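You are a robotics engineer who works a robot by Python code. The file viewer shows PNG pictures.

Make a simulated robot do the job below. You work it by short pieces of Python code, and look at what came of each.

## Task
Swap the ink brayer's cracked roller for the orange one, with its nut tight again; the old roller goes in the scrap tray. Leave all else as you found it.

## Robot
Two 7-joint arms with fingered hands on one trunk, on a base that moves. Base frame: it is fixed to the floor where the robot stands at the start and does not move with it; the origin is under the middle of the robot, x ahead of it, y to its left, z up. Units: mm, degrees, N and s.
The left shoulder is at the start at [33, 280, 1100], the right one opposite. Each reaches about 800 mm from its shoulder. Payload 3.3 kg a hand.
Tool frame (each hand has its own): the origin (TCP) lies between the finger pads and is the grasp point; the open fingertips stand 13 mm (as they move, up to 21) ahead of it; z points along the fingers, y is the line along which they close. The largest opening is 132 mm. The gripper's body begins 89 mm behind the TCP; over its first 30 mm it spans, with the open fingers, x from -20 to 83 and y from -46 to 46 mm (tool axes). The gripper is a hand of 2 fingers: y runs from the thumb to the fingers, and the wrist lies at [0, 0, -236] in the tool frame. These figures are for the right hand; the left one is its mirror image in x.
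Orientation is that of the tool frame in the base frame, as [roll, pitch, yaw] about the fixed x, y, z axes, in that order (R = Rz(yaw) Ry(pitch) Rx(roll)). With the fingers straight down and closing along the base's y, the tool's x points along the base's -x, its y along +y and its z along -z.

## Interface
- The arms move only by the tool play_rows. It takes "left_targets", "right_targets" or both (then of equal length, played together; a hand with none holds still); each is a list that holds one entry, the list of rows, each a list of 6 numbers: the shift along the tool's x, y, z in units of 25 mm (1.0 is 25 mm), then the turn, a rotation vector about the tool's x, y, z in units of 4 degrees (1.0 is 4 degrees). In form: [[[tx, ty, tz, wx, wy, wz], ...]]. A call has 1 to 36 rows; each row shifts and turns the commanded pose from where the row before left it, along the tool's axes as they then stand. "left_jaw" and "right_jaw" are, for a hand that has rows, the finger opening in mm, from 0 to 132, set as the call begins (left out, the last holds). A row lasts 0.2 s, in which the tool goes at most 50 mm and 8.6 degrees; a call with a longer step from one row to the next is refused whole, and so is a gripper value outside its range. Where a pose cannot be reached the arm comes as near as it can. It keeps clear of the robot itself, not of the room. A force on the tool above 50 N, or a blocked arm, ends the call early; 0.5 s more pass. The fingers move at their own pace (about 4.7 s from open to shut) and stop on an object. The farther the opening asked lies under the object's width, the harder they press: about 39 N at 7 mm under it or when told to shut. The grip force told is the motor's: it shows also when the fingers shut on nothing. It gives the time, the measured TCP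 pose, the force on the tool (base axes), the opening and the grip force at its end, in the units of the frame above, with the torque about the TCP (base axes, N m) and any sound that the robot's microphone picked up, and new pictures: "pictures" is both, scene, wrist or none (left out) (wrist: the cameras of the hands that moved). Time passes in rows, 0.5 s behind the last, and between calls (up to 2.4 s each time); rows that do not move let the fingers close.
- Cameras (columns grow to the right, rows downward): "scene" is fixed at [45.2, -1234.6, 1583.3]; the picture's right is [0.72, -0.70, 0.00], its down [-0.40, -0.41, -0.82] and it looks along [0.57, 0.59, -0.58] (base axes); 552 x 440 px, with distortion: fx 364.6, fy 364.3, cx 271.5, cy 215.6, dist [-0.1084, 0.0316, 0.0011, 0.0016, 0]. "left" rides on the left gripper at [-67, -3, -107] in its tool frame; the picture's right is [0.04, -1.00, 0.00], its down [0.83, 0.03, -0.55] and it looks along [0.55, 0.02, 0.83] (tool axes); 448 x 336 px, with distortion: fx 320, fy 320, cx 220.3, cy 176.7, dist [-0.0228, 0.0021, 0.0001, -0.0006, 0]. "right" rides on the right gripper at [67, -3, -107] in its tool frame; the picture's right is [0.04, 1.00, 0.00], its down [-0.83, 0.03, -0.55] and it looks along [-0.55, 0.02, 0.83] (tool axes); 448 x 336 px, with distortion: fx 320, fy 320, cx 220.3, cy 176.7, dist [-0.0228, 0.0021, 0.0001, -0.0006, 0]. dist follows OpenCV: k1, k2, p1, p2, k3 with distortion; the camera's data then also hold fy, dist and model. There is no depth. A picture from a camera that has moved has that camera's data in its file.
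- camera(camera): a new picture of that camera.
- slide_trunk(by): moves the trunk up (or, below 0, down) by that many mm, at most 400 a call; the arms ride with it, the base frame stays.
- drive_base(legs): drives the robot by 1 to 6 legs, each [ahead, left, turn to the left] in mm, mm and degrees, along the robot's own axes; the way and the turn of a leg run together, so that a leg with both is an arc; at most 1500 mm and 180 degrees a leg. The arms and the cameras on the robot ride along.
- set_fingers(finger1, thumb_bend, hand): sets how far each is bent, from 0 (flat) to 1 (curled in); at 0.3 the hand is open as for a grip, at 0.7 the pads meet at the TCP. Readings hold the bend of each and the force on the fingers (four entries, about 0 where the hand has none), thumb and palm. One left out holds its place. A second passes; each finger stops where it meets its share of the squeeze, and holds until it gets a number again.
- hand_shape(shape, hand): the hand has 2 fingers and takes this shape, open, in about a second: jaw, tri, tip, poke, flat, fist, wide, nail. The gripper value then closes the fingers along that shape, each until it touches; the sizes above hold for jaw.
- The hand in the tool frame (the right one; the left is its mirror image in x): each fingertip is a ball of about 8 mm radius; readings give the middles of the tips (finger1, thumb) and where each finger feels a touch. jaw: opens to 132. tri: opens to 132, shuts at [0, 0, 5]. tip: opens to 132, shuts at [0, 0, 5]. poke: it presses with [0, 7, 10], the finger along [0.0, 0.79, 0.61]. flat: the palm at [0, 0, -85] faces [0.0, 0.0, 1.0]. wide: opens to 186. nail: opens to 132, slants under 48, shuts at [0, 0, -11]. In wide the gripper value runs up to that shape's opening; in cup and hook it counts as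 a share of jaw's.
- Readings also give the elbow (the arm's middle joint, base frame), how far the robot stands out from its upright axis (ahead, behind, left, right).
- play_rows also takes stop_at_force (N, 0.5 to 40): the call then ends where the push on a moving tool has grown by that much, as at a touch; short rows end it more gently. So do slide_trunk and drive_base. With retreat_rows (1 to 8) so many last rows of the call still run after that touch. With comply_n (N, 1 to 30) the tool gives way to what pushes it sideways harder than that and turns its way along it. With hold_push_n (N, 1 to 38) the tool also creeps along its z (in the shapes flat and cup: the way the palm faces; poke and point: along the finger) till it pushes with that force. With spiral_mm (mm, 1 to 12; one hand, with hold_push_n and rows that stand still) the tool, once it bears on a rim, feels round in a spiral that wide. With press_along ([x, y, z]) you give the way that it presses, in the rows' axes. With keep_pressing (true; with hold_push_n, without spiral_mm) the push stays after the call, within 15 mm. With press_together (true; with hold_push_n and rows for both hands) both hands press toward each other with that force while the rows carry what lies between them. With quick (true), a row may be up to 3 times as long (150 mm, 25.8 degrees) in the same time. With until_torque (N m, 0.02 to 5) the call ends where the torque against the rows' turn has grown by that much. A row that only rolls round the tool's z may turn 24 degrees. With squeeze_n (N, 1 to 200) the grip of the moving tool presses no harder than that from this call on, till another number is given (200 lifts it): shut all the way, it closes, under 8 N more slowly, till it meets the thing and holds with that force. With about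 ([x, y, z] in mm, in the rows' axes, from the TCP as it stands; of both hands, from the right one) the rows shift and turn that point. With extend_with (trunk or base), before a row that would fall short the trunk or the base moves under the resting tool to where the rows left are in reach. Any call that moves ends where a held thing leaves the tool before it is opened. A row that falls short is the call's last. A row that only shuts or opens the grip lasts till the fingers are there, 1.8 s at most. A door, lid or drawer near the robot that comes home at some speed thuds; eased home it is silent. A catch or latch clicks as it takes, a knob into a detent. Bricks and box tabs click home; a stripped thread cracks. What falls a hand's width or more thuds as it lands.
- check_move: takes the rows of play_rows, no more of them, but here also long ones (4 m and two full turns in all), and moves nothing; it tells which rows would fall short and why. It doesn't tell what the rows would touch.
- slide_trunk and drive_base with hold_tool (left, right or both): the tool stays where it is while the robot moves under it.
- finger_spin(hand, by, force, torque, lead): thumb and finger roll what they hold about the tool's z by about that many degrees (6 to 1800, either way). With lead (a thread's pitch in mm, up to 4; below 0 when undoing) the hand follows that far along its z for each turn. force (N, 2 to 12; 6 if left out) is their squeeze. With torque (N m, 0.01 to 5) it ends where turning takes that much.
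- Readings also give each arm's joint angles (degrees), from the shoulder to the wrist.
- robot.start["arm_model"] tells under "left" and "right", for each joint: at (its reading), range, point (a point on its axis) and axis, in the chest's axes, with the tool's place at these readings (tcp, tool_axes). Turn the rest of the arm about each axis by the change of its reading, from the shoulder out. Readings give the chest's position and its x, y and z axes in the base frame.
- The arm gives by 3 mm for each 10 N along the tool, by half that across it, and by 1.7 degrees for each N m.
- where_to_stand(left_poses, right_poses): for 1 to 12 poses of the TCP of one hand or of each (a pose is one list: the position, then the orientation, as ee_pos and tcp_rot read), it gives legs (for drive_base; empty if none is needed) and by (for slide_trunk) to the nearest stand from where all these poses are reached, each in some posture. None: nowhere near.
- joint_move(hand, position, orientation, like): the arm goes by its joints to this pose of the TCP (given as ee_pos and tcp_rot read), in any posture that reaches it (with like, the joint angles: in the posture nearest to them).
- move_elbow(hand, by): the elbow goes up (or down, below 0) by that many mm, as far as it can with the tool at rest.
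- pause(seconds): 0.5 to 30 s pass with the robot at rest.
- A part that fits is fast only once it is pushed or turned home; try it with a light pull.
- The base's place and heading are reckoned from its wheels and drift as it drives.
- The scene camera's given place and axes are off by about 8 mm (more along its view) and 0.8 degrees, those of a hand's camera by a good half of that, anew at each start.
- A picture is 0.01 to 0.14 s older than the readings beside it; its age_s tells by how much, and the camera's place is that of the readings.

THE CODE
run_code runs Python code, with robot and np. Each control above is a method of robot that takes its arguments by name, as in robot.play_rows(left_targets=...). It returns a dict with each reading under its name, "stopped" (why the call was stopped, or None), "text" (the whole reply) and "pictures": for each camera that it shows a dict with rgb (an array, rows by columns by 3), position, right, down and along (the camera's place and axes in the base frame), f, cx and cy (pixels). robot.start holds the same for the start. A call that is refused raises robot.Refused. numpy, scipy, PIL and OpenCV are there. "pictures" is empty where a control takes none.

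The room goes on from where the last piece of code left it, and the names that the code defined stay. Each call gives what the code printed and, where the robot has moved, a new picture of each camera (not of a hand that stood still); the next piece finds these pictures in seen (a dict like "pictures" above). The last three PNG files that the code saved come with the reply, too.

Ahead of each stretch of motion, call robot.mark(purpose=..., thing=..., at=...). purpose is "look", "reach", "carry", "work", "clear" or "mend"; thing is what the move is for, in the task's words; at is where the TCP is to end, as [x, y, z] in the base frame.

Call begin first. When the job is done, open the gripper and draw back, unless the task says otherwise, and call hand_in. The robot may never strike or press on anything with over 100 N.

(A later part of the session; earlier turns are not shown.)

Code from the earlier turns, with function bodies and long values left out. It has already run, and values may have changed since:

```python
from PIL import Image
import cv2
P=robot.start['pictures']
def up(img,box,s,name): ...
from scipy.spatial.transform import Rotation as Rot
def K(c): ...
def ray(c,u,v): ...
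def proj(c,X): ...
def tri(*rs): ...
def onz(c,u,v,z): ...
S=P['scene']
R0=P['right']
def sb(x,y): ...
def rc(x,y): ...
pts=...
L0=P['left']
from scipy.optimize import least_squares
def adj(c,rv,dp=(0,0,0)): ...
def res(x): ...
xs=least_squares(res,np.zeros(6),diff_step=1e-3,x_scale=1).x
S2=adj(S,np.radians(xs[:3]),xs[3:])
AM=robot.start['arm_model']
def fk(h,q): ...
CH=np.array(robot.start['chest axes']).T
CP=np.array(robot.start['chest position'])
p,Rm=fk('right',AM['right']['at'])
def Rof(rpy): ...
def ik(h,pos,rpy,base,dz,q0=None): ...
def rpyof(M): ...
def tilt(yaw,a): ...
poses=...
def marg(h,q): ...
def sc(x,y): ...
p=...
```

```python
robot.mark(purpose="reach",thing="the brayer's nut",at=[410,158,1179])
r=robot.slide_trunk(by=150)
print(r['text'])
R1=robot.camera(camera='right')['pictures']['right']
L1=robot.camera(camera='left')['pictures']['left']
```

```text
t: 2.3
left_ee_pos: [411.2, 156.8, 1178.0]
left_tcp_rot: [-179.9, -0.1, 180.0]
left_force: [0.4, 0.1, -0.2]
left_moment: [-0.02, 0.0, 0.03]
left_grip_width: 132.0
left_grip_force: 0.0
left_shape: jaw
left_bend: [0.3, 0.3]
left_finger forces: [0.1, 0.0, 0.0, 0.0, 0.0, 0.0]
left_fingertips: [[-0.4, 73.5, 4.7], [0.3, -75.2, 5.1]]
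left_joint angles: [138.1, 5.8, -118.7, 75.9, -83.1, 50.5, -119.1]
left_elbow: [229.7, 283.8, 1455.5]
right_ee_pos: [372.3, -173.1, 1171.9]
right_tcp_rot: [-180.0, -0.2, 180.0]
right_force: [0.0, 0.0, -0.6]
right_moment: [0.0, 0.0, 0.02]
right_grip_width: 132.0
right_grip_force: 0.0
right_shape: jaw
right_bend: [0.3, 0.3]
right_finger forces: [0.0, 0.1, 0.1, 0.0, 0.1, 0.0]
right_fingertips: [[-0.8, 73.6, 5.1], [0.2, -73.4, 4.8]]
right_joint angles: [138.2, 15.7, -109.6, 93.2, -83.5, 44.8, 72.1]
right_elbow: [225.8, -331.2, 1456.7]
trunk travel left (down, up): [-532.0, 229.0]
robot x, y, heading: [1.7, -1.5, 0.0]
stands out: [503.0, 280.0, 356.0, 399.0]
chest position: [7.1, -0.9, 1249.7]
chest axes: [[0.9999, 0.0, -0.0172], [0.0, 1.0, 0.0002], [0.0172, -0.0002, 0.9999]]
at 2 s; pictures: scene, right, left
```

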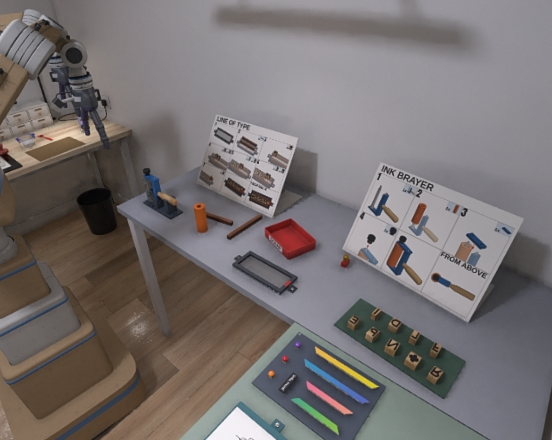

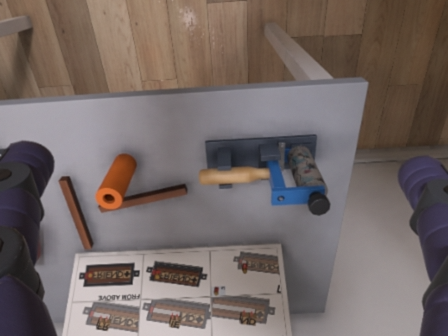

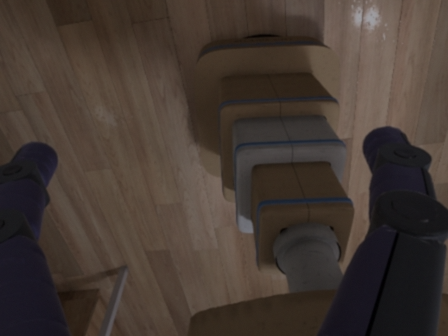

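```python
def grid(img,box,s,name,g=10,gain=1.0,marks=()):
    x0,y0,x1,y1=box
    c=np.clip(255*(img[y0:y1,x0:x1]/255.)**(1/gain),0,255).astype(np.uint8)
    c=cv2.resize(c,None,fx=s,fy=s,interpolation=cv2.INTER_CUBIC)
    for x in range(-(-x0//g)*g,x1,g):
        X=int((x-x0+.5)*s);cv2.line(c,(X,0),(X,8),(255,255,0),1);cv2.putText(c,str(x),(X-12,20),0,0.4,(255,255,0),1)
    for y in range(-(-y0//g)*g,y1,g):
        Y=int((y-y0+.5)*s);cv2.line(c,(0,Y),(8,Y),(255,255,0),1);cv2.putText(c,str(y),(10,Y+4),0,0.4,(255,255,0),1)
    for m in marks: cv2.circle(c,(int(round((m[0]-x0+.5)*s-.5)),int(round((m[1]-y0+.5)*s-.5))),1,(0,255,0),-1)
    Image.fromarray(c).save(name)
    return lambda x,y:(x0+(x+.5)/s-.5,y0+(y+.5)/s-.5)
g1=grid(R1['rgb'],(190,125,340,225),8,'a.png',gain=1.3)
g2=grid(R1['rgb'],(50,145,200,265),8,'b.png')
g0=grid(R0['rgb'],(280,255,390,330),10,'c.png',gain=1.5)
```

```text
at 2 s; pictures: a.png, b.png, c.png
```

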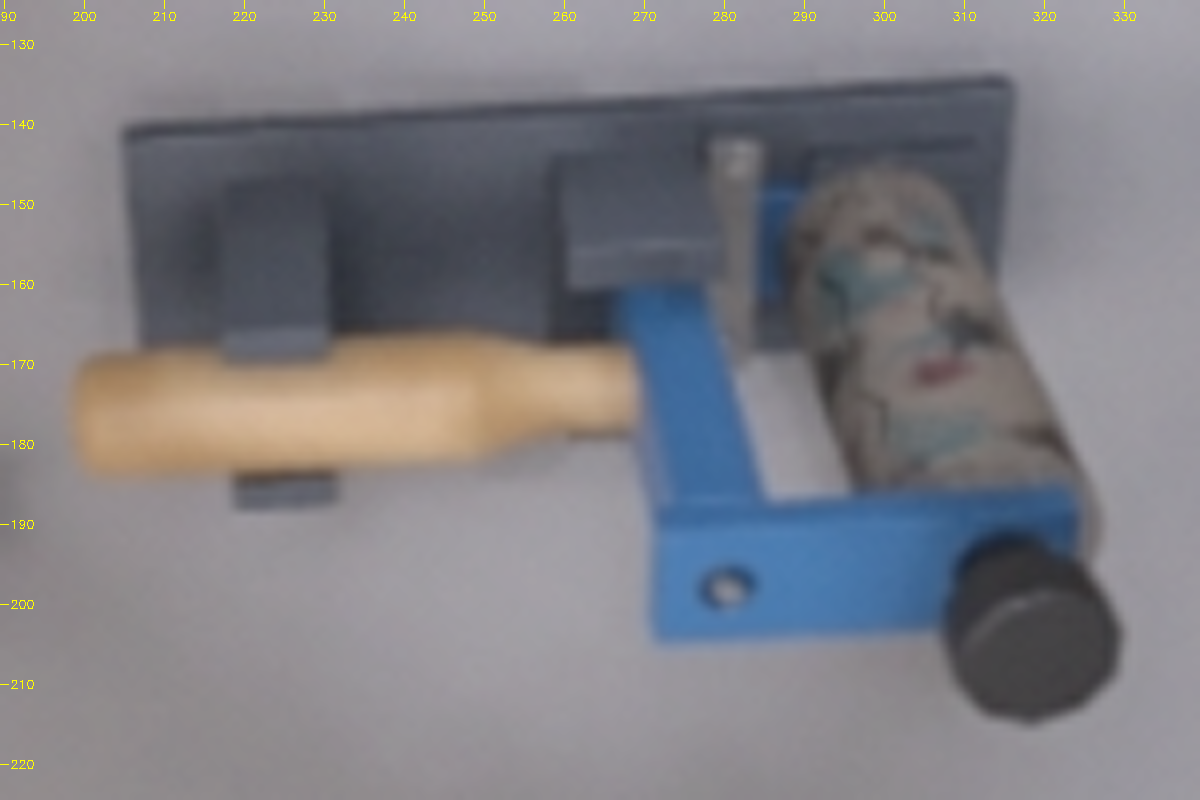

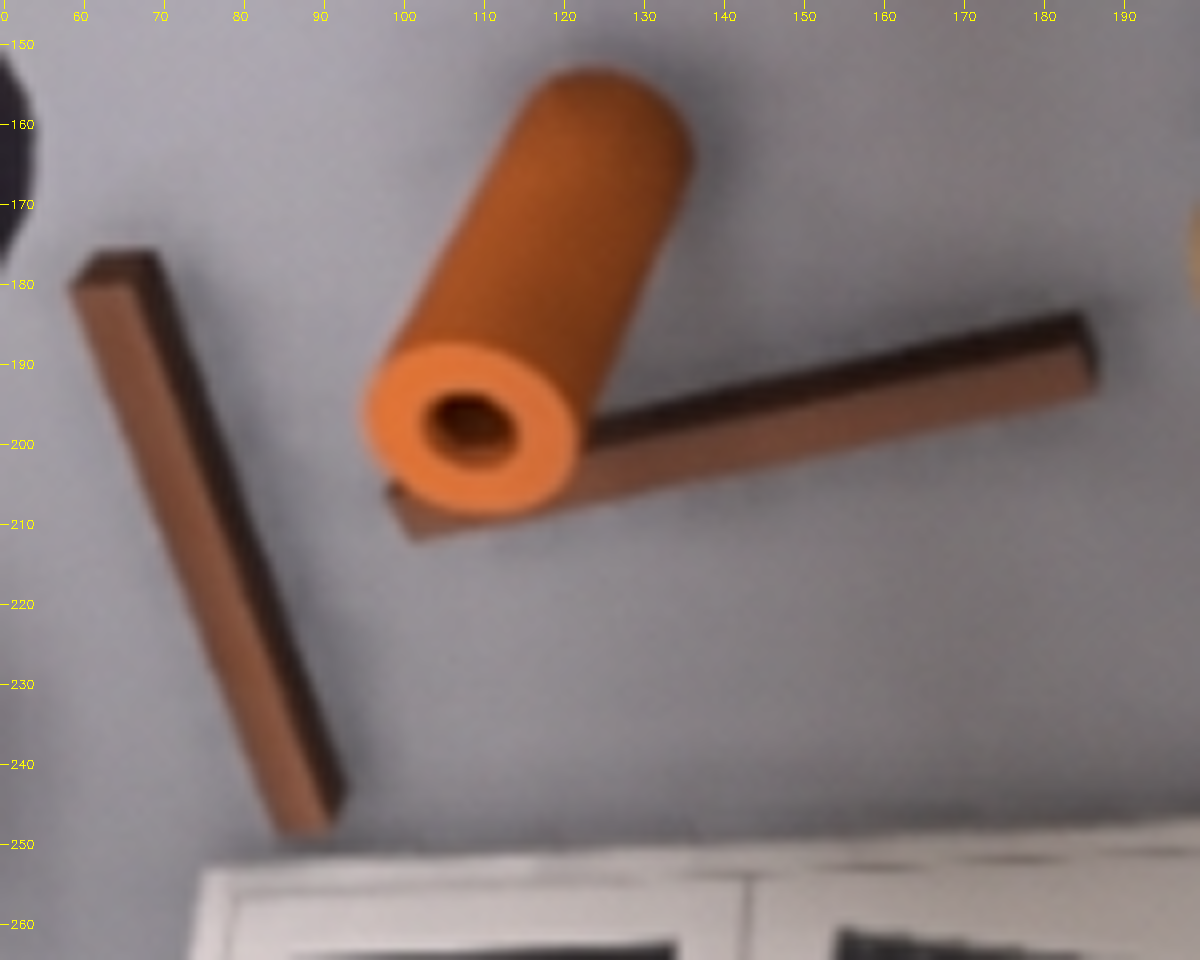

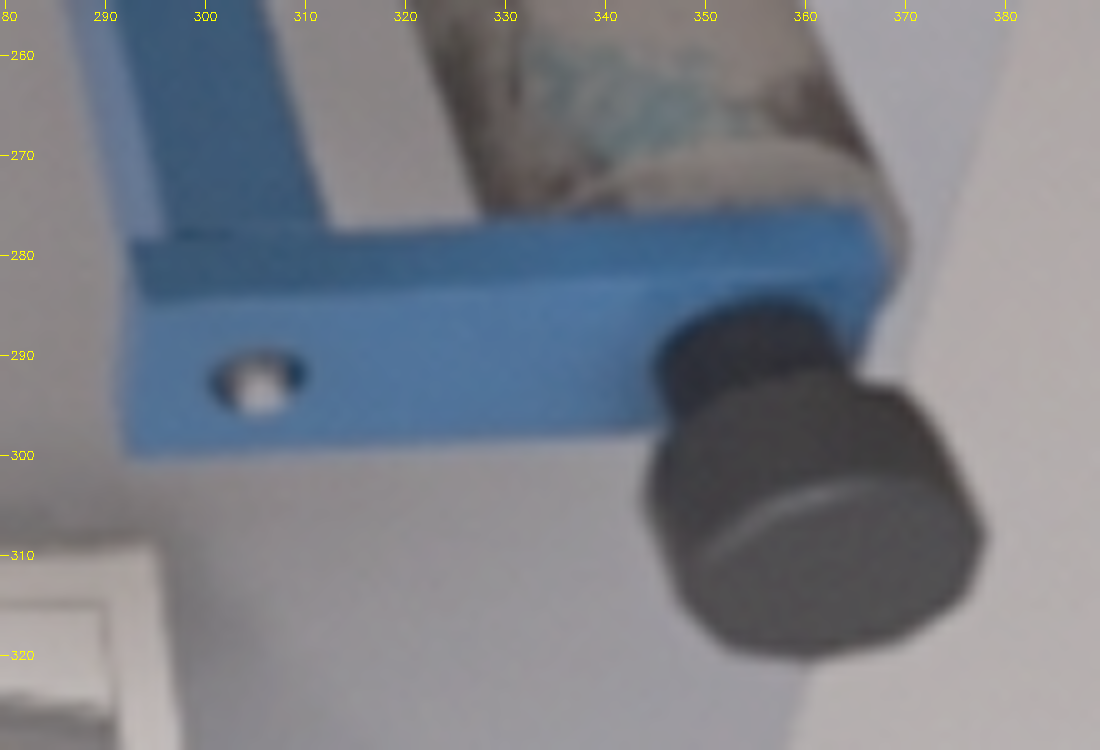

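```python
go0=lambda x,y:(20+(x+.5)/6-.5,190+(y+.5)/6-.5)
pp={'nut top':(g0(832,570),g1(1040,655)),'pin hole':(g0(258,380),g1(727,587)),'plate far -y':(g0(124,460),g1(654,642)),'plate near -y':(g0(143,305),g1(660,527)),'plate near +y':(g0(897,268),g1(1080,510)),'plate near -y low':(g0(130,240),g1(655,508)),
'orange top':(go0(288,562),g2(470,429)),'stick':(go0(934,328),g2(1082,312)),'stand near -y':(rc(104,128),g1(122,126)),'stand near +y':(rc(836,89),g1(1010,74)),'stand far -y':(rc(124,319),g1(140,345)),'table corner':((421,123),(367.5,81.5))}
X0={}
for k,(a,b) in pp.items():
    X0[k],e=tri(ray(R0,*a),ray(R1,*b));print(k,X0[k],e)
robot.mark(purpose="reach",thing="the brayer's nut",at=[487,99,1178])
r=robot.drive_base(legs=[[151,-329,35]])
print(r['text'])
```

```text
nut top [557.5  -37.41 959.02] [0.1, 0.1]
pin hole [563.29 -83.32 935.74] [0.1, 0.1]
plate far -y [574.88 -94.41 936.59] [0.0, 0.0]
plate near -y [550.02 -96.87 937.64] [0.1, 0.1]
plate near +y [544.53 -27.08 936.28] [0.4, 0.4]
plate near -y low [553.24 -95.81 927.63] [0.0, 0.0]
orange top [ 593.72 -326.55  909.1 ] [0.4, 0.4]
stick [ 634.09 -225.3   807.7 ] [0.1, 0.1]
stand near -y [ 545.08 -190.48  809.95] [0.0, 0.0]
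stand near +y [525.21 -11.59 811.4 ] [0.0, 0.0]
stand far -y [ 575.31 -184.36  845.85] [0.7, 0.7]
table corner [437.83  48.18 810.41] [0.1, 0.1]
t: 5.0
left_ee_pos: [482.3, 109.8, 1180.9]
left_tcp_rot: [-180.0, -0.2, -144.4]
left_force: [-0.5, 0.8, 1.2]
left_moment: [-0.01, -0.01, 0.01]
left_grip_width: 132.0
left_grip_force: 0.0
left_shape: jaw
left_bend: [0.3, 0.3]
left_finger forces: [0.0, 0.1, 0.0, 0.0, 0.1, 0.1]
left_fingertips: [[-0.4, 73.5, 4.7], [0.3, -75.2, 5.1]]
left_joint angles: [138.1, 5.7, -118.8, 75.8, -83.1, 50.7, -119.2]
left_elbow: [261.7, 108.0, 1457.2]
right_ee_pos: [641.2, -180.9, 1170.9]
right_tcp_rot: [179.9, -0.3, -144.4]
right_force: [0.4, -0.2, -1.5]
right_moment: [0.01, 0.0, 0.0]
right_grip_width: 132.0
right_grip_force: 0.0
right_shape: jaw
right_bend: [0.3, 0.3]
right_finger forces: [0.1, 0.0, 0.1, 0.0, 0.0, 0.0]
right_fingertips: [[-0.8, 73.6, 5.1], [0.2, -73.4, 4.8]]
right_joint angles: [138.2, 15.6, -109.6, 93.2, -83.6, 44.8, 72.0]
right_elbow: [615.4, -396.9, 1460.0]
trunk travel left (down, up): [-532.0, 229.0]
robot x, y, heading: [239.8, -256.6, 35.4]
stands out: [503.0, 304.0, 355.0, 399.0]
chest position: [245.3, -253.0, 1250.3]
chest axes: [[0.8128, 0.5823, -0.0174], [-0.5824, 0.8129, 0.0006], [0.0145, 0.0096, 0.9998]]
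at 5 s; pictures: scene, right, left
```

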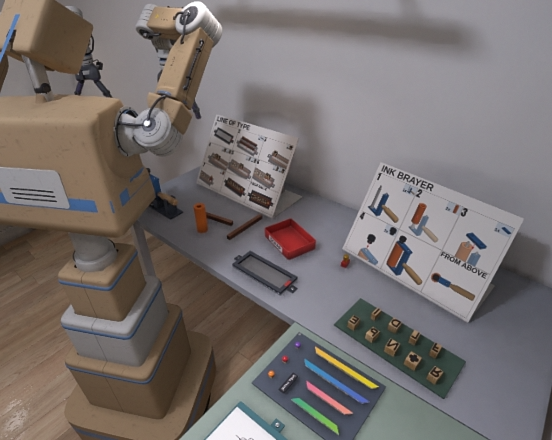

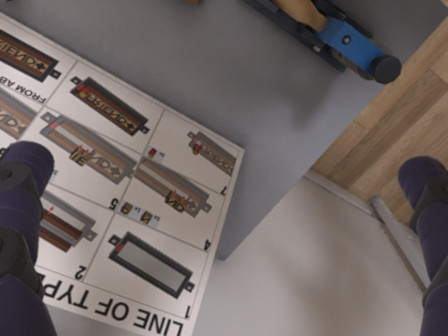

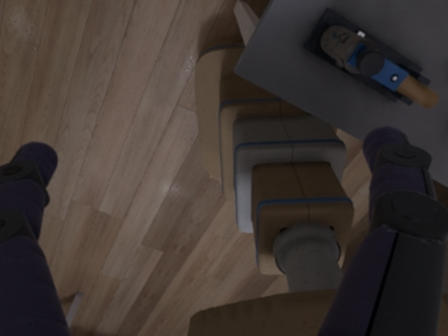

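```python
st=r
R2=seen['right'];L2=seen['left']
VIEW={'R0':(R0,robot.start['right_ee_pos'],robot.start['right_tcp_rot']),'R2':(R2,r['right_ee_pos'],r['right_tcp_rot']),'L2':(L2,r['left_ee_pos'],r['left_tcp_rot'])}
keys=['nut top','pin hole','plate far -y','plate near -y','plate near +y']
gr2=grid(R2['rgb'],(300,0,420,100),10,'a.png',gain=1.7,marks=proj(R2,[X0[k] for k in keys]))
gl2=grid(L2['rgb'],(295,0,445,115),8,'b.png',gain=2,marks=proj(L2,[X0[k] for k in keys]))
def tipmarks(c,r,h):
    M=Rof(r[h+'_tcp_rot']);out=[]
    for t in r[h+'_fingertips']:
        X=np.array(r[h+'_ee_pos'])+M@np.array(t);d=X-c['position'];D=np.linalg.norm(d);d/=D
        a=np.cross(d,[0,0,1]);a/=np.linalg.norm(a);b=np.cross(d,a)
        out+=list(proj(c,[X]+[X+8*(a*np.cos(w)+b*np.sin(w)) for w in np.linspace(0,6.28,30)]))
    return out
grid(L2['rgb'],(0,110,448,240),3,'c1.png',gain=1.7,marks=tipmarks(L2,r,'left'),g=20)
grid(R2['rgb'],(0,110,448,240),3,'c2.png',gain=1.3,marks=tipmarks(R2,r,'right'),g=20)
import os
def vst(names,out,ax=0):
    Image.fromarray(np.concatenate([np.array(Image.open(n)) for n in names],ax)).save(out)
    for n in names: os.remove(n)
vst(['c1.png','c2.png'],'c.png')
```

```text
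at 5 s; pictures: a.png, b.png, c.png
```

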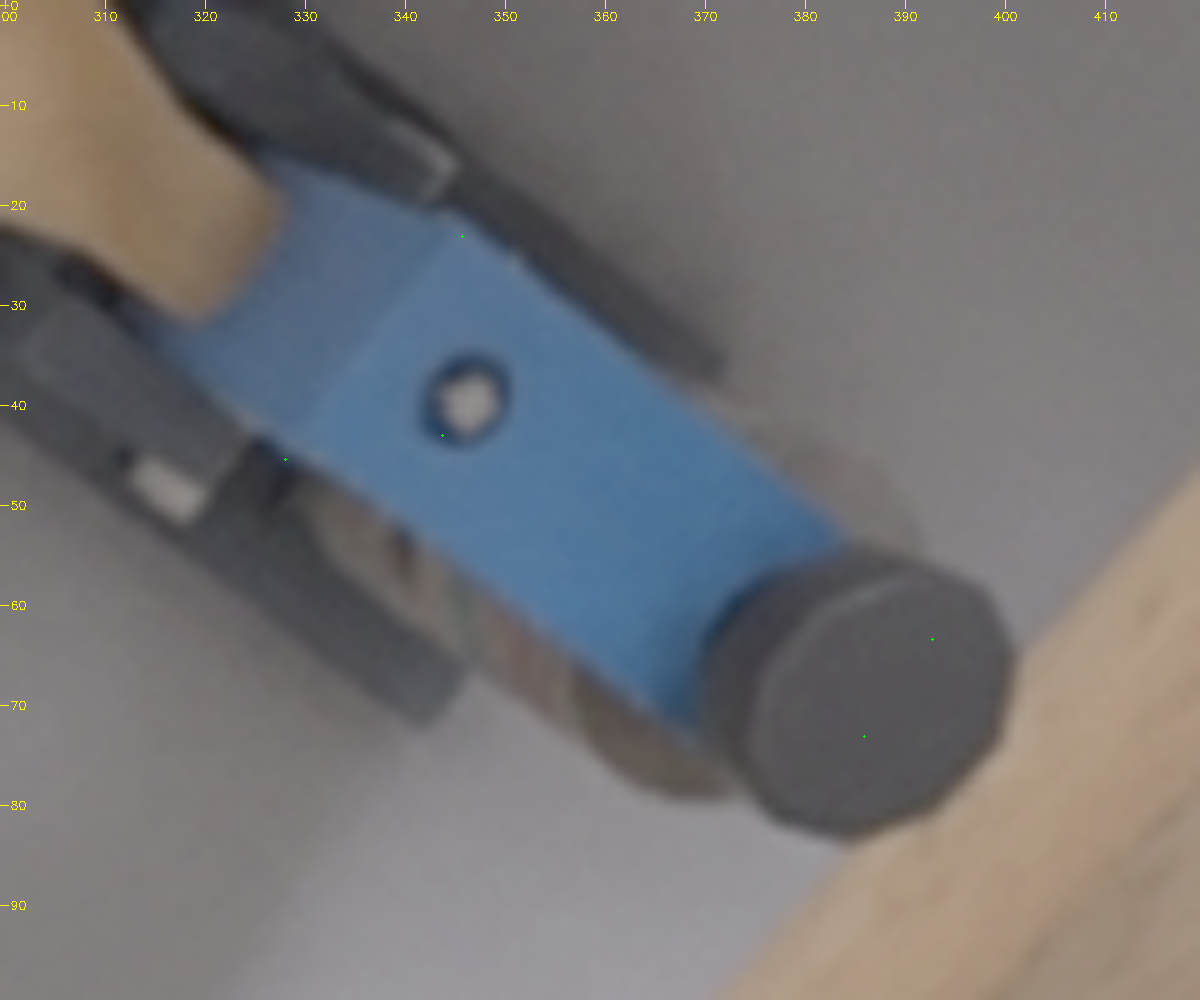

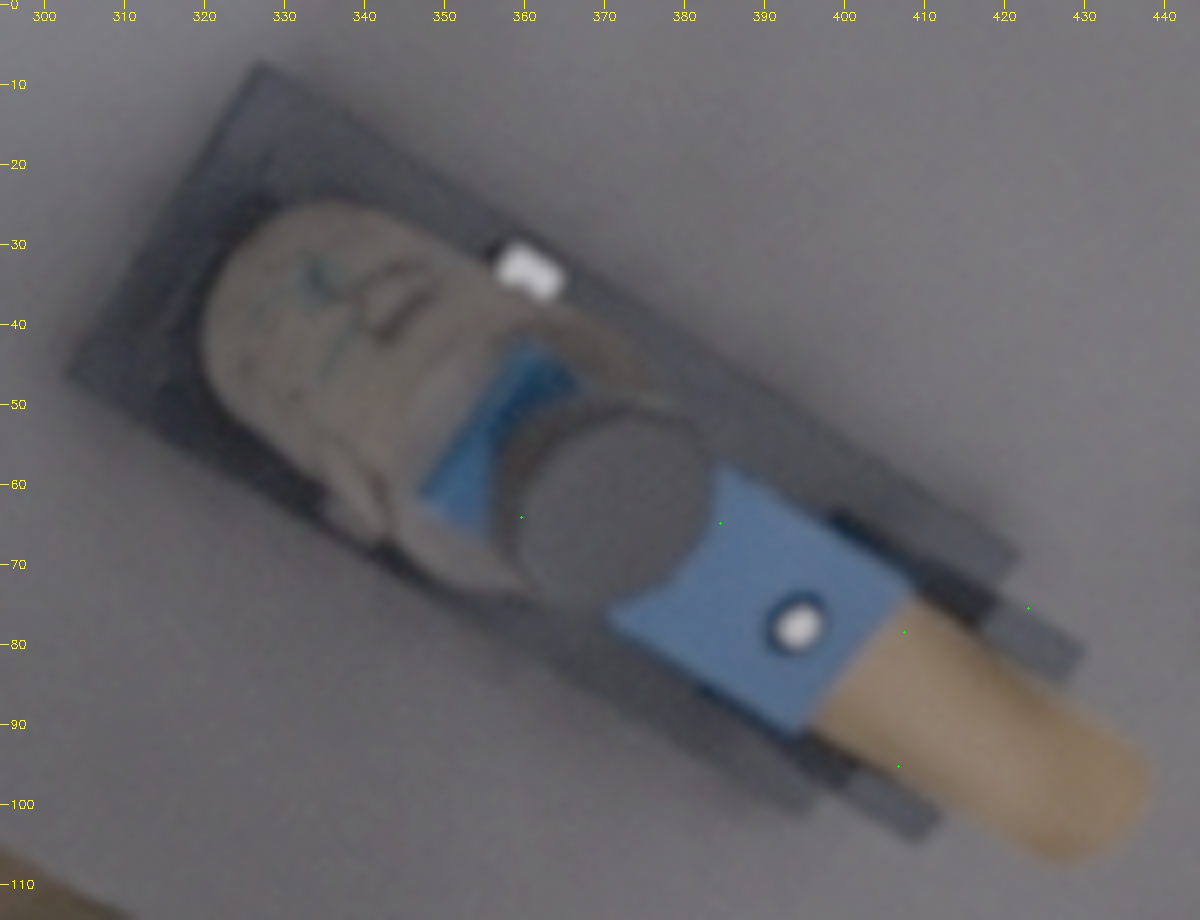

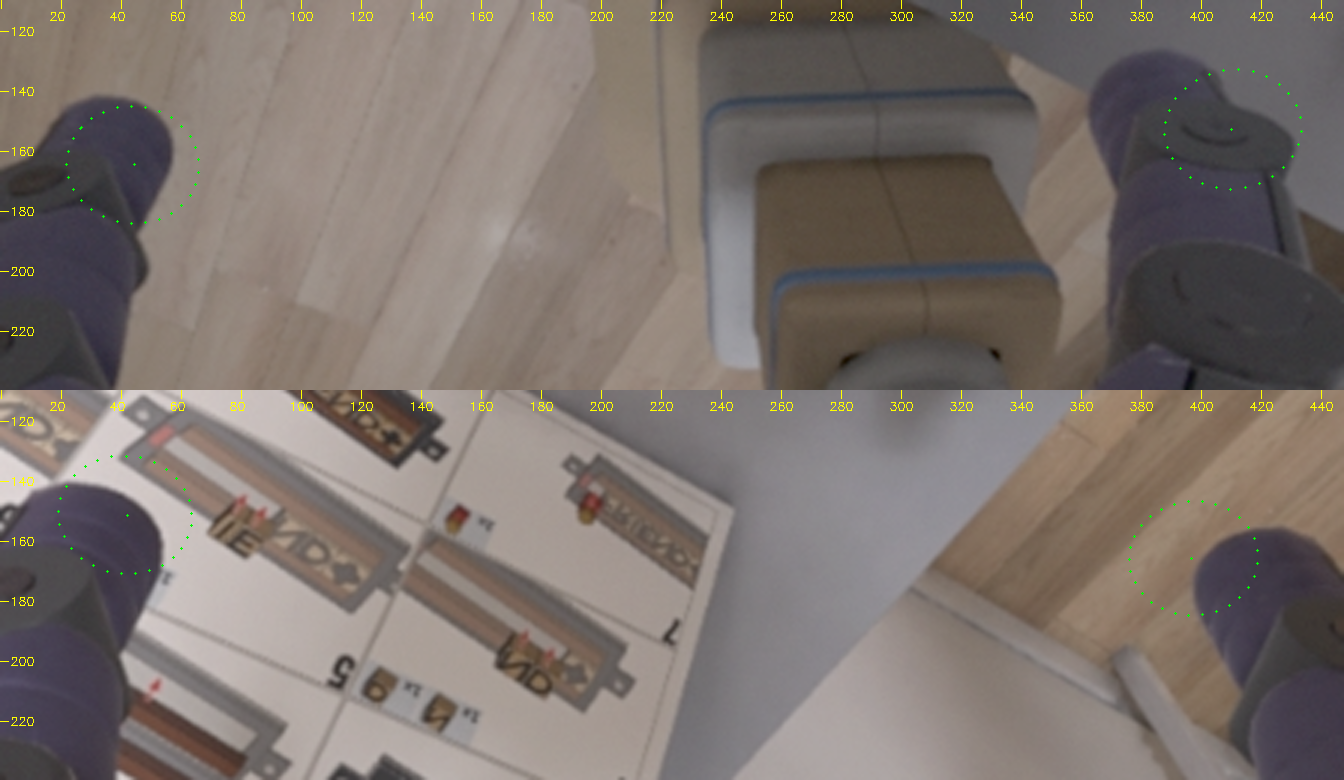

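```python
# nominal camera in tool frame, from the start data
NOM={}
for h in('left','right'):
    c=P[h];M=Rof(robot.start[h+'_tcp_rot']);print(h,M.T@(c['position']-np.array(robot.start[h+'_ee_pos'])),(M.T@np.stack([c['right'],c['down'],c['along']],1)).T.round(4).tolist())
def CM(c): return np.stack([c['right'],c['down'],c['along']],1)
def cal(c,x):
    M=CM(c);return adj(c,M@np.radians(x[:3]),M@np.array(x[3:6]))
CAL={'left':np.zeros(6),'right':np.zeros(6)}
V={'R0':('right',R0,1),'R1':('right',R1,1),'R2':('right',R2,0),'L2':('left',L2,0)}
OBS=[]
for k,(a,b) in pp.items():
    if k!='stand far -y': OBS+=[('R0',k,a),('R1',k,b)]
OBS+=[('R2','nut top',gr2(882,703)),('R2','pin hole',gr2(466,400)),('R2','plate far -y',gr2(297,455)),('R2','plate near -y',gr2(462,215)),
('L2','nut top',gl2(615,512)),('L2','pin hole',gl2(795,624)),('L2','plate far -y',gl2(918,582)),('L2','plate near -y',gl2(797,738)),('L2','plate near +y',gl2(437,503)),('L2','stand near +y',gl2(63,374)),('L2','table corner',(234,70.5)),
('R0','card l',(295.3,309)),('R1','card l',(281,243.7)),('R2','card l',(244,149))]
TIPS=[] # (hand, cam, reading, tip index, 'u+'/'u-'/'v-', value)
TIPS+=[('left',L2,st,0,'u+',57.3),('left',L2,st,0,'v-',141.5),('left',L2,st,1,'u-',362.3),('left',L2,st,1,'v-',126.3),
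('right',R2,st,1,'u+',53.7),('right',R2,st,1,'v-',141),('right',R2,st,0,'u-',397.5),('right',R2,st,0,'v-',155.7)]
W=np.linspace(0,2*np.pi,73)
def tipout(c,r,h,i,rad=8):
    X=np.array(r[h+'_ee_pos'])+Rof(r[h+'_tcp_rot'])@np.array(r[h+'_fingertips'][i]);d=X-c['position'];d/=np.linalg.norm(d)
    a=np.cross(d,[0.1,0.2,1]);a/=np.linalg.norm(a);b=np.cross(d,a)
    return proj(c,X+rad*(np.outer(np.cos(W),a)+np.outer(np.sin(W),b)))
PT={}
def BA(show=True):
    names=sorted({k for v,k,p in OBS if sum(1 for o in OBS if o[1]==k)>1});vs=list(V)
    x0=np.r_[CAL['left'],CAL['right'],np.zeros(4),np.zeros(6*len(vs)),np.concatenate([PT[k] if k in PT else tri(*[ray(V[v][1],*p) for v,kk,p in OBS if kk==k])[0] for k in names])]
    n0=16+6*len(vs)
    def cams(x):
        C={}
        for i,v in enumerate(vs):
            h,c,pre=V[v];c=cal(c,x[:6] if h=='left' else x[6:12]);e=x[16+6*i:22+6*i];c=adj(c,np.radians(e[:3]),e[3:])
            if pre:
                M=Rof([0,0,x[14]]);o=np.array([557,-37,0.]);c=adj(c,[0,0,np.radians(x[14])],M@(c['position']-o)+o-c['position']+[x[12],x[13],0])
            C[v]=c
        return C
    def f(x):
        C=cams(x);X=dict(zip(names,x[n0:].reshape(-1,3)));rr=[]
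        for v,k,p in OBS:
            if k in X: rr+=list((proj(C[v],X[k])[0]-p)/0.6)
        for h,c,rd,i,w,val in TIPS:
            o=tipout(cal(c,x[:6] if h=='left' else x[6:12]),rd,h,i,8+x[15])
            rr.append(({'u+':o[:,0].max(),'u-':o[:,0].min(),'v-':o[:,1].min()}[w]-val)/1.5)
        sg=np.array([.35,.35,.35,4,4,7])
        return np.r_[rr,x[:6]/sg,x[6:12]/sg,x[12:16]/[8,8,1,1],(x[16:n0].reshape(-1,6)/[.08,.08,.08,.4,.4,.4]).ravel()]
    s=least_squares(f,x0,loss='soft_l1',f_scale=2,max_nfev=30);x=s.x
    CAL['left']=x[:6];CAL['right']=x[6:12];PT.update(zip(names,x[n0:].reshape(-1,3)))
    global CV;CV=cams(x)
    if show:
        sd=np.sqrt(np.diag(np.linalg.inv(s.jac.T@s.jac)))
        print('cost',round(s.cost,1),'L',x[:6],'R',x[6:12],'drift,rad',x[12:16])
        for i,k in enumerate(names): print(k,PT[k],sd[n0+3*i:n0+3*i+3],{v:round(float(np.linalg.norm(proj(CV[v],PT[k])[0]-p)),1) for v,kk,p in OBS if kk==k})
BA()
def rows(p0,M0,way,n=None,ease=True,vmax=38,wmax=7.5):
    # way: list of (pos, Rmatrix); smooth path through them
    ps=[np.array(p0,float)]+[np.array(w[0],float) for w in way];Ms=[M0]+[w[1] for w in way]
    L=[max(np.linalg.norm(ps[i+1]-ps[i])/vmax,np.degrees(Rot.from_matrix(Ms[i].T@Ms[i+1]).magnitude())/wmax,1e-3) for i in range(len(way))]
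    s=np.r_[0,np.cumsum(L)]
    if n is None: return int(np.ceil(s[-1]))+(2 if ease else 0)
    w=np.ones(n)
    if ease and n>=5: w[0]=w[-1]=1/3;w[1]=w[-2]=2/3
    u=np.cumsum(w)/w.sum()*s[-1];u[-1]=s[-1]
    from scipy.spatial.transform import Slerp
    sl=Slerp(s,Rot.from_matrix(Ms));out=[];p,M=ps[0],M0
    for t in u:
        q=np.array([np.interp(t,s,[a[i] for a in ps]) for i in range(3)]);N=sl(min(t,s[-1])).as_matrix()
        out.append([float(a) for a in np.r_[M.T@(q-p)/25,np.degrees(Rot.from_matrix(M.T@N).as_rotvec())/4]]);p,M=q,N
    return out
def pose(h): return np.array(st[h+'_ee_pos'],float),Rof(st[h+'_tcp_rot'])
def brief(r,hs=('left','right')):
    print('t',r['t'],'stopped',r['stopped'])
    for l in r['text'].split('\n'):
        if not l.startswith(('left_','right_','t:','trunk travel','robot x','stands out','chest ')): print('  >',l)
    for h in hs: print(h,{k:r.get(h+'_'+k) for k in('ee_pos','tcp_rot','force','moment','grip_width','grip_force','finger forces','fingertips','joint angles')})
def go(left=None,right=None,n=None,check=False,still=0,vmax=38,**kw):
    global st
    w={h:[(p,Rof(o) if np.shape(o)==(3,) else o) for p,o in v] for h,v in(('left',left),('right',right)) if v}
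    n=n or max(rows(*pose(h),v,vmax=vmax) for h,v in w.items())
    a={h+'_targets':[rows(*pose(h),v,n,vmax=vmax)+[[0.]*6]*still] for h,v in w.items()}
    if check: print(n,robot.check_move(**a)['text']);return
    st=robot.play_rows(**a,**kw);brief(st,list(w));return st
def rel(h,steps,**kw):
    global st
    M=pose(h)[1];rw=[[float(a) for a in np.r_[M.T@np.array(d,float)/25,0,0,0]] for d in steps]
    st=robot.play_rows(**{h+'_targets':[rw]},**kw);brief(st,[h]);return st
go(left=[(PT['nut top']+[0,0,55],[180,0,-84])],right=[([578,-215,1060],tilt(-84,-45))],check=True)
```

```text
left [ -67.21   -3.09 -108.11] [[0.0401, -0.9992, -0.0001], [0.8322, 0.0334, -0.5534], [0.5529, 0.0222, 0.8328]]
right [  66.68   -2.4  -107.47] [[0.0388, 0.9993, 0.0003], [-0.8309, 0.0325, -0.5554], [-0.555, 0.0212, 0.8316]]
cost 12.2 L [ 0.29  0.04  0.14  7.05  3.38 -6.59] R [ 0.13  0.01  0.14 -2.47 -4.57 11.91] drift,rad [ 0.22  1.43 -0.3  -0.01]
card l [766.74 -37.55 804.73] [2.44 1.94 4.3 ] {'R0': 0.2, 'R1': 0.7, 'R2': 0.3}
nut top [557.97 -39.71 948.09] [1.18 1.2  2.72] {'R0': 0.1, 'R1': 0.3, 'R2': 0.3, 'L2': 0.2}
orange top [ 592.47 -326.86  897.57] [3.92 2.25 3.93] {'R0': 0.1, 'R1': 0.1}
pin hole [562.82 -85.3  925.48] [1.24 1.2  2.82] {'R0': 0.1, 'R1': 0.3, 'R2': 0.0, 'L2': 0.1}
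plate far -y [576.69 -95.45 924.63] [1.27 1.21 2.85] {'R0': 0.4, 'R1': 0.5, 'R2': 1.0, 'L2': 0.4}
plate near +y [545.82 -29.03 925.26] [1.28 1.27 2.82] {'R0': 0.5, 'R1': 0.2, 'L2': 0.4}
plate near -y [551.61 -98.42 925.64] [1.25 1.21 2.81] {'R0': 0.3, 'R1': 0.4, 'R2': 0.4, 'L2': 0.2}
plate near -y low [553.92 -97.3  916.44] [2.97 1.51 3.65] {'R0': 0.0, 'R1': 0.0}
stand near +y [526.51 -13.02 800.78] [1.75 1.57 3.68] {'R0': 0.2, 'R1': 0.0, 'L2': 0.2}
stand near -y [ 544.04 -191.03  800.72] [4.61 1.68 6.96] {'R0': 0.1, 'R1': 0.1}
stick [ 632.4  -226.24  797.69] [5.43 1.91 6.46] {'R0': 0.0, 'R1': 0.0}
table corner [441.72  49.82 795.55] [1.8  1.8  3.86] {'R0': 0.4, 'R1': 0.5, 'L2': 0.4}
12 right hand would fall short: row 8, 9, 10, 11, 12 (row 8: joint 4 at its end (1 is at the shoulder); short by 6.0 mm and 3.0 degrees; the last pose is in reach with the trunk moved by 100.0 mm; with extend_with the robot looks for a place from which the rows are in reach)
left fingertips at the last pose, as now bent (base frame): [[482.0, -48.0, 998.0], [631.0, -32.0, 999.0]]
right fingertips at the last pose, as now bent (base frame): [[503.0, -220.0, 1058.0], [650.0, -204.0, 1059.0]]
at 5 s; pictures: scene
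```

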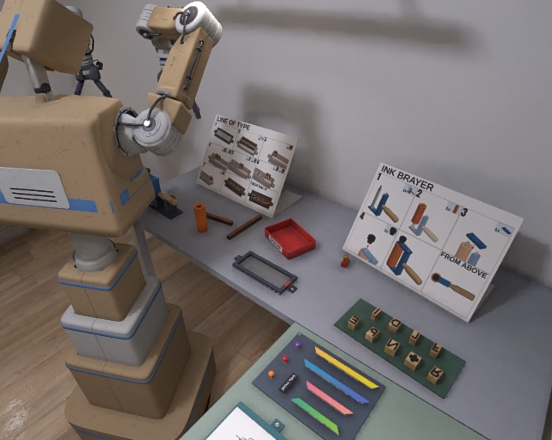

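```python
wl=[([558,-39.7,1000],[180,0,-83])];wr=[([650,-150,1040],tilt(-75,-45))]
a={h+'_targets':[rows(*pose(h),[(p,Rof(o)) for p,o in w],13)] for h,w in(('left',wl),('right',wr))}
t=robot.check_move(**a)['text'];print(t)
if 'fall short' not in t:
    robot.mark(purpose="reach",thing="the brayer's nut",at=[558,-39.7,1000])
    st=robot.hand_shape(shape='tip',hand='left')
    go(left=wl,right=wr,n=13,left_jaw=56)
```

```text
every row is in reach
left fingertips at the last pose, as now bent (base frame): [[483.0, -49.0, 995.0], [630.0, -31.0, 995.0]]
right fingertips at the last pose, as now bent (base frame): [[577.0, -167.0, 1038.0], [720.0, -128.0, 1039.0]]
t 9.7 stopped None
  > left joints allow a turn about the tool's z of: [30.0, -210.0]
  > right joints allow a turn about the tool's z of: [170.0, -170.0]
left {'ee_pos': [554.4, -39.2, 1000.2], 'tcp_rot': [-179.9, 0.0, -83.1], 'force': [-1.0, -0.4, -0.4], 'moment': [-0.02, -0.03, 0.02], 'grip_width': 55.6, 'grip_force': 0.0, 'finger forces': [0.0, 0.0, 0.0, 0.0, 0.0, 0.1], 'fingertips': [[-0.2, 35.3, 4.7], [0.4, -35.7, 5.3]], 'joint angles': [110.2, -15.0, -107.0, 68.9, -75.7, 25.1, -34.3]}
right {'ee_pos': [648.9, -150.3, 1040.0], 'tcp_rot': [-179.8, 44.9, -74.9], 'force': [-0.6, -0.2, 0.3], 'moment': [-0.01, 0.01, 0.01], 'grip_width': 132.0, 'grip_force': 0.1, 'finger forces': [0.0, 0.0, 0.0, 0.1, 0.1, 0.0], 'fingertips': [[-0.8, 73.6, 5.1], [0.2, -73.4, 4.8]], 'joint angles': [109.2, 57.5, -113.1, 123.6, -33.6, 6.2, -0.8]}
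at 10 s; pictures: scene, right, left
```

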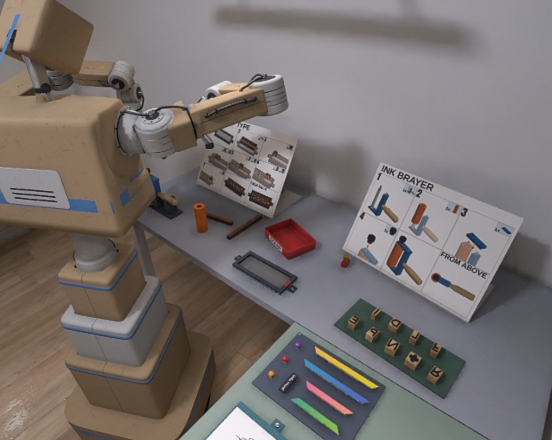

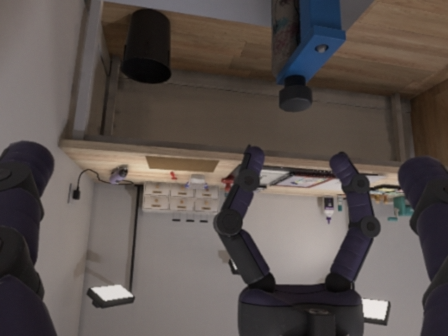

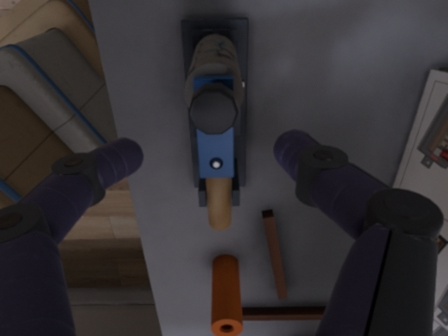

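```python
R3=seen['right'];L3=seen['left'];st3=st
V['R3']=('right',R3,0);V['L3']=('left',L3,0)
def C(h,c=None): return cal(seen[h] if c is None else c,CAL[h])
def tm(c,r,h): return list(tipout(c,r,h,0)[::2])+list(tipout(c,r,h,1)[::2])
kk=[PT[k] for k in keys+['stand near +y','orange top']]
gr3=grid(R3['rgb'],(230,10,370,190),6,'a.png',gain=1.8,marks=list(proj(C('right'),kk))+tm(C('right'),st,'left'))
gl3=grid(L3['rgb'],(165,65,265,190),9,'b.png',gain=2,marks=list(proj(C('left'),kk)))
gl3b=grid(L3['rgb'],(90,0,330,336),3,'c.png',gain=2,marks=list(proj(C('left'),kk))+tm(C('left'),st,'left'),g=20)
```

```text
at 10 s; pictures: a.png, b.png, c.png
```

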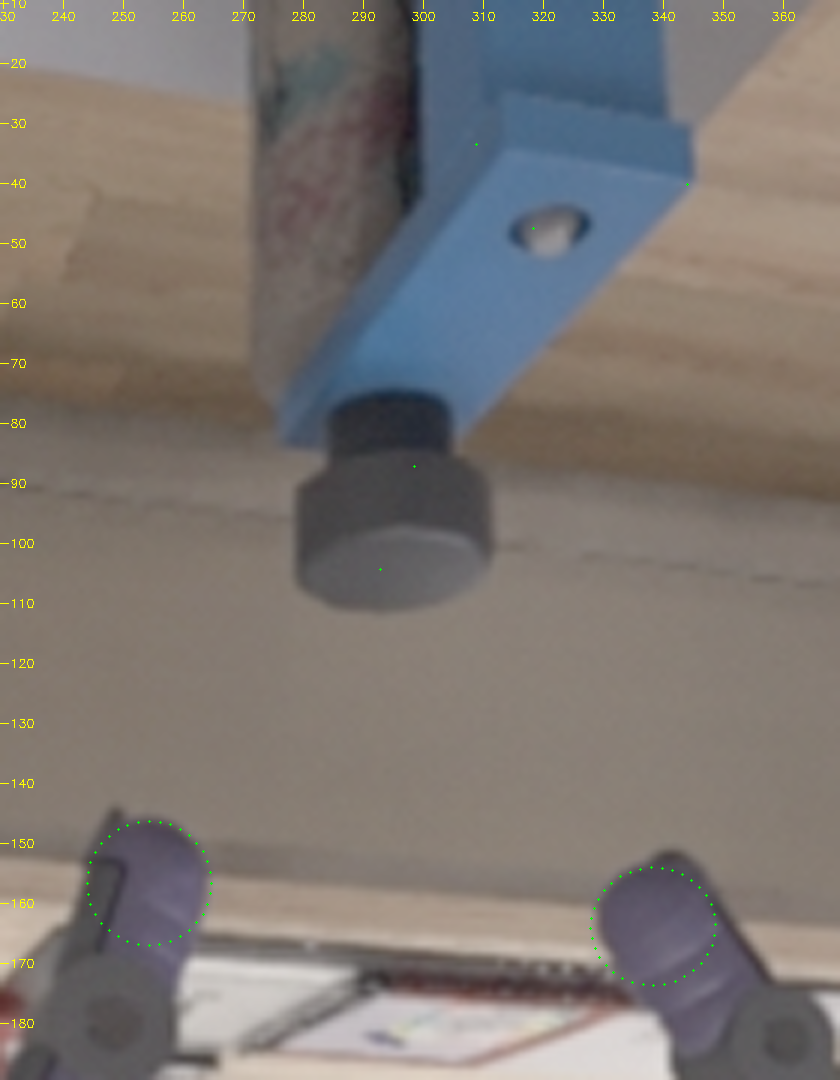

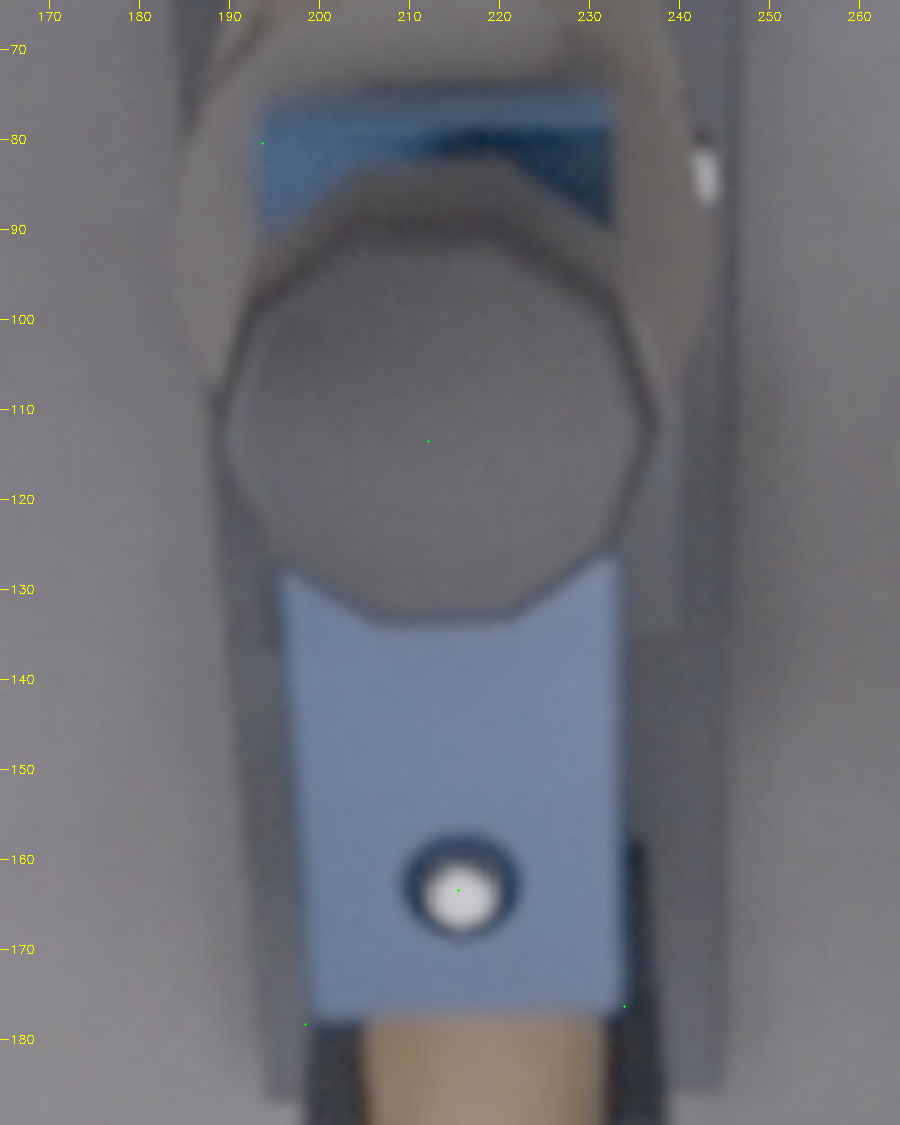

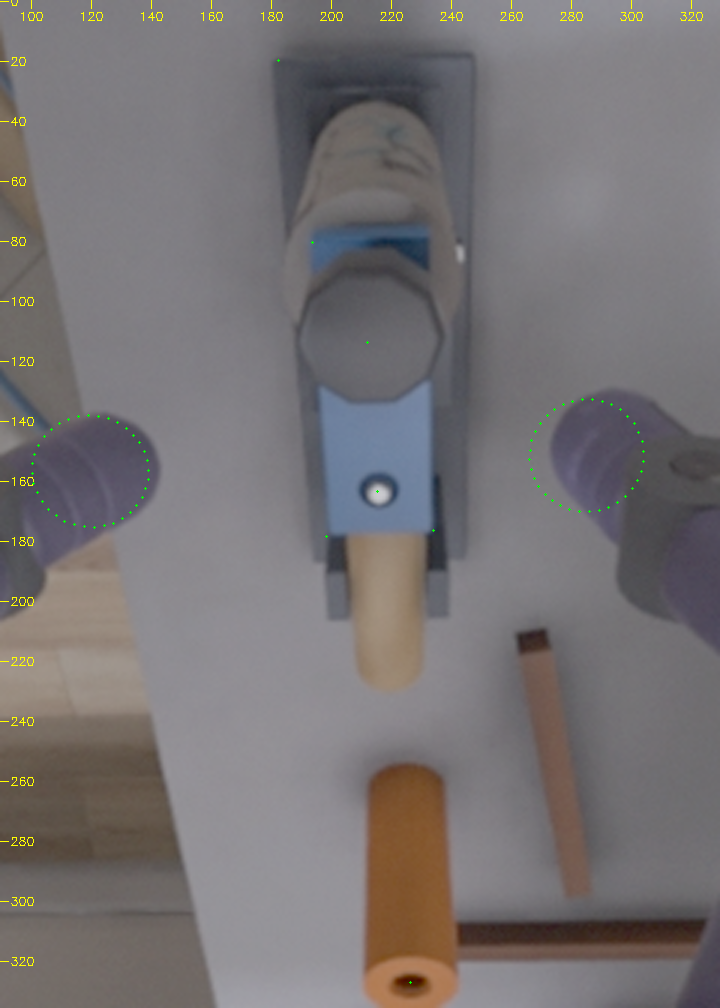

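```python
OBS+=[('R3','nut top',gr3(393,568)),('R3','pin hole',gr3(549,229)),('R3','plate far -y',gr3(503,147)),('R3','plate near -y',gr3(696,183)),('R3','plate near -y low',gr3(693,126)),('R3','plate far -y low',gr3(502,90)),('R3','plate far +y low',gr3(283,398)),('R3','plate far +y',gr3(280,446)),
('L3','nut top',gl3(438,430)),('L3','pin hole',gl3(461,884)),('L3','plate far -y',gl3(626,1014)),('L3','plate near -y',gl3(315,1021)),('L3','plate near +y',gl3(253,135)),('L3','plate far +y',gl3(612,125)),('L3','stand near +y',gl3b(273,60)),('L3','stand near -y',gl3b(313,561)),('L3','orange top',gl3b(411,984))]
TIPS+=[('left',L3,st3,0,'u+',143),('left',L3,st3,0,'v-',137.2),('left',L3,st3,1,'u-',273),('left',L3,st3,1,'v-',130.5)]*2
BA()
for k,(a,b) in {'finger1':((338.5,163.5),(123.5,156)),'thumb':((254.3,156.5),(292,149.5))}.items():
    X,e=tri(ray(CV['R3'],*a),ray(CV['L3'],*b));print(k,X,e,pose('left')[1].T@(X-pose('left')[0]))
d=(PT['plate near +y']+PT['plate far +y']-PT['plate near -y']-PT['plate far -y']);print('yaw',np.degrees(np.arctan2(-d[1],-d[0])))
d=PT['nut top']-PT['pin hole'];print('yaw',np.degrees(np.arctan2(-d[1],-d[0])),np.linalg.norm(d[:2]))
print('nut dia',np.linalg.norm(onz(CV['L3'],*gl3(215,440),PT['nut top'][2])-onz(CV['L3'],*gl3(660,420),PT['nut top'][2])))
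def circ(c,r,n=40): return [np.array(c)+[r*np.cos(w),r*np.sin(w),0] for w in np.linspace(0,2*np.pi,n)]
N=PT['nut top']
grid(R3['rgb'],(255,0,355,125),8,'a.png',gain=1.8,marks=proj(CV['R3'],circ(N,13)+circ(N-[0,0,13],13)+circ(N-[0,0,23],8.3)+circ(N-[0,0,34],19)))
```

```text
cost 26.4 L [ 0.23  0.33  0.31  4.32  3.85 -5.41] R [ 0.24  0.   -0.06 -2.51 -4.11 11.22] drift,rad [-0.75  0.26 -0.16 -0.3 ]
card l [766.14 -37.48 803.28] [1.94 1.5  2.7 ] {'R0': 0.2, 'R1': 0.7, 'R2': 0.4}
nut top [556.8  -40.34 947.59] [0.51 0.55 0.97] {'R0': 0.2, 'R1': 0.2, 'R2': 0.3, 'L2': 0.3, 'R3': 0.1, 'L3': 0.3}
orange top [ 591.76 -327.59  898.44] [1.43 1.6  1.81] {'R0': 0.1, 'R1': 0.2, 'L3': 0.2}
pin hole [561.61 -86.06 925.2 ] [0.57 0.61 0.97] {'R0': 0.2, 'R1': 0.3, 'R2': 0.2, 'L2': 0.3, 'R3': 0.1, 'L3': 0.3}
plate far +y [567.26 -27.38 924.74] [0.56 0.59 1.11] {'R3': 0.0, 'L3': 0.0}
plate far -y [575.12 -96.75 924.96] [0.59 0.63 0.97] {'R0': 0.3, 'R1': 0.4, 'R2': 1.6, 'L2': 0.3, 'R3': 0.7, 'L3': 0.4}
plate near +y [543.98 -29.86 925.04] [0.56 0.59 1.07] {'R0': 0.2, 'R1': 0.4, 'L2': 0.6, 'L3': 0.4}
plate near -y [550.85 -99.18 925.22] [0.6  0.64 0.96] {'R0': 0.2, 'R1': 0.4, 'R2': 0.4, 'L2': 0.9, 'R3': 0.6, 'L3': 0.1}
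plate near -y low [551.12 -98.91 917.8 ] [0.69 0.71 1.01] {'R0': 0.1, 'R1': 0.3, 'R3': 0.1}
stand near +y [524.63 -14.42 800.45] [0.81 0.8  1.6 ] {'R0': 0.2, 'R1': 0.1, 'L2': 0.4, 'L3': 0.3}
stand near -y [ 542.12 -192.8   803.07] [1.19 1.15 1.84] {'R0': 0.6, 'R1': 0.2, 'L3': 0.8}
stick [ 631.34 -227.22  798.11] [5.08 1.5  5.72] {'R0': 0.0, 'R1': 0.0}
table corner [439.88  48.64 794.15] [1.05 1.18 1.89] {'R0': 0.4, 'R1': 0.6, 'L2': 0.2}
finger1 [519.33 -43.7  994.87] [0.2, 0.2] [ 0.25 35.37  5.26]
thumb [590.57 -35.4  994.78] [0.2, 0.2] [  0.57 -36.36   5.48]
yaw -83.9406463616592
yaw -83.99942542795384 45.9753285800524
nut dia 27.346448392479672
at 10 s; pictures: a.png
```

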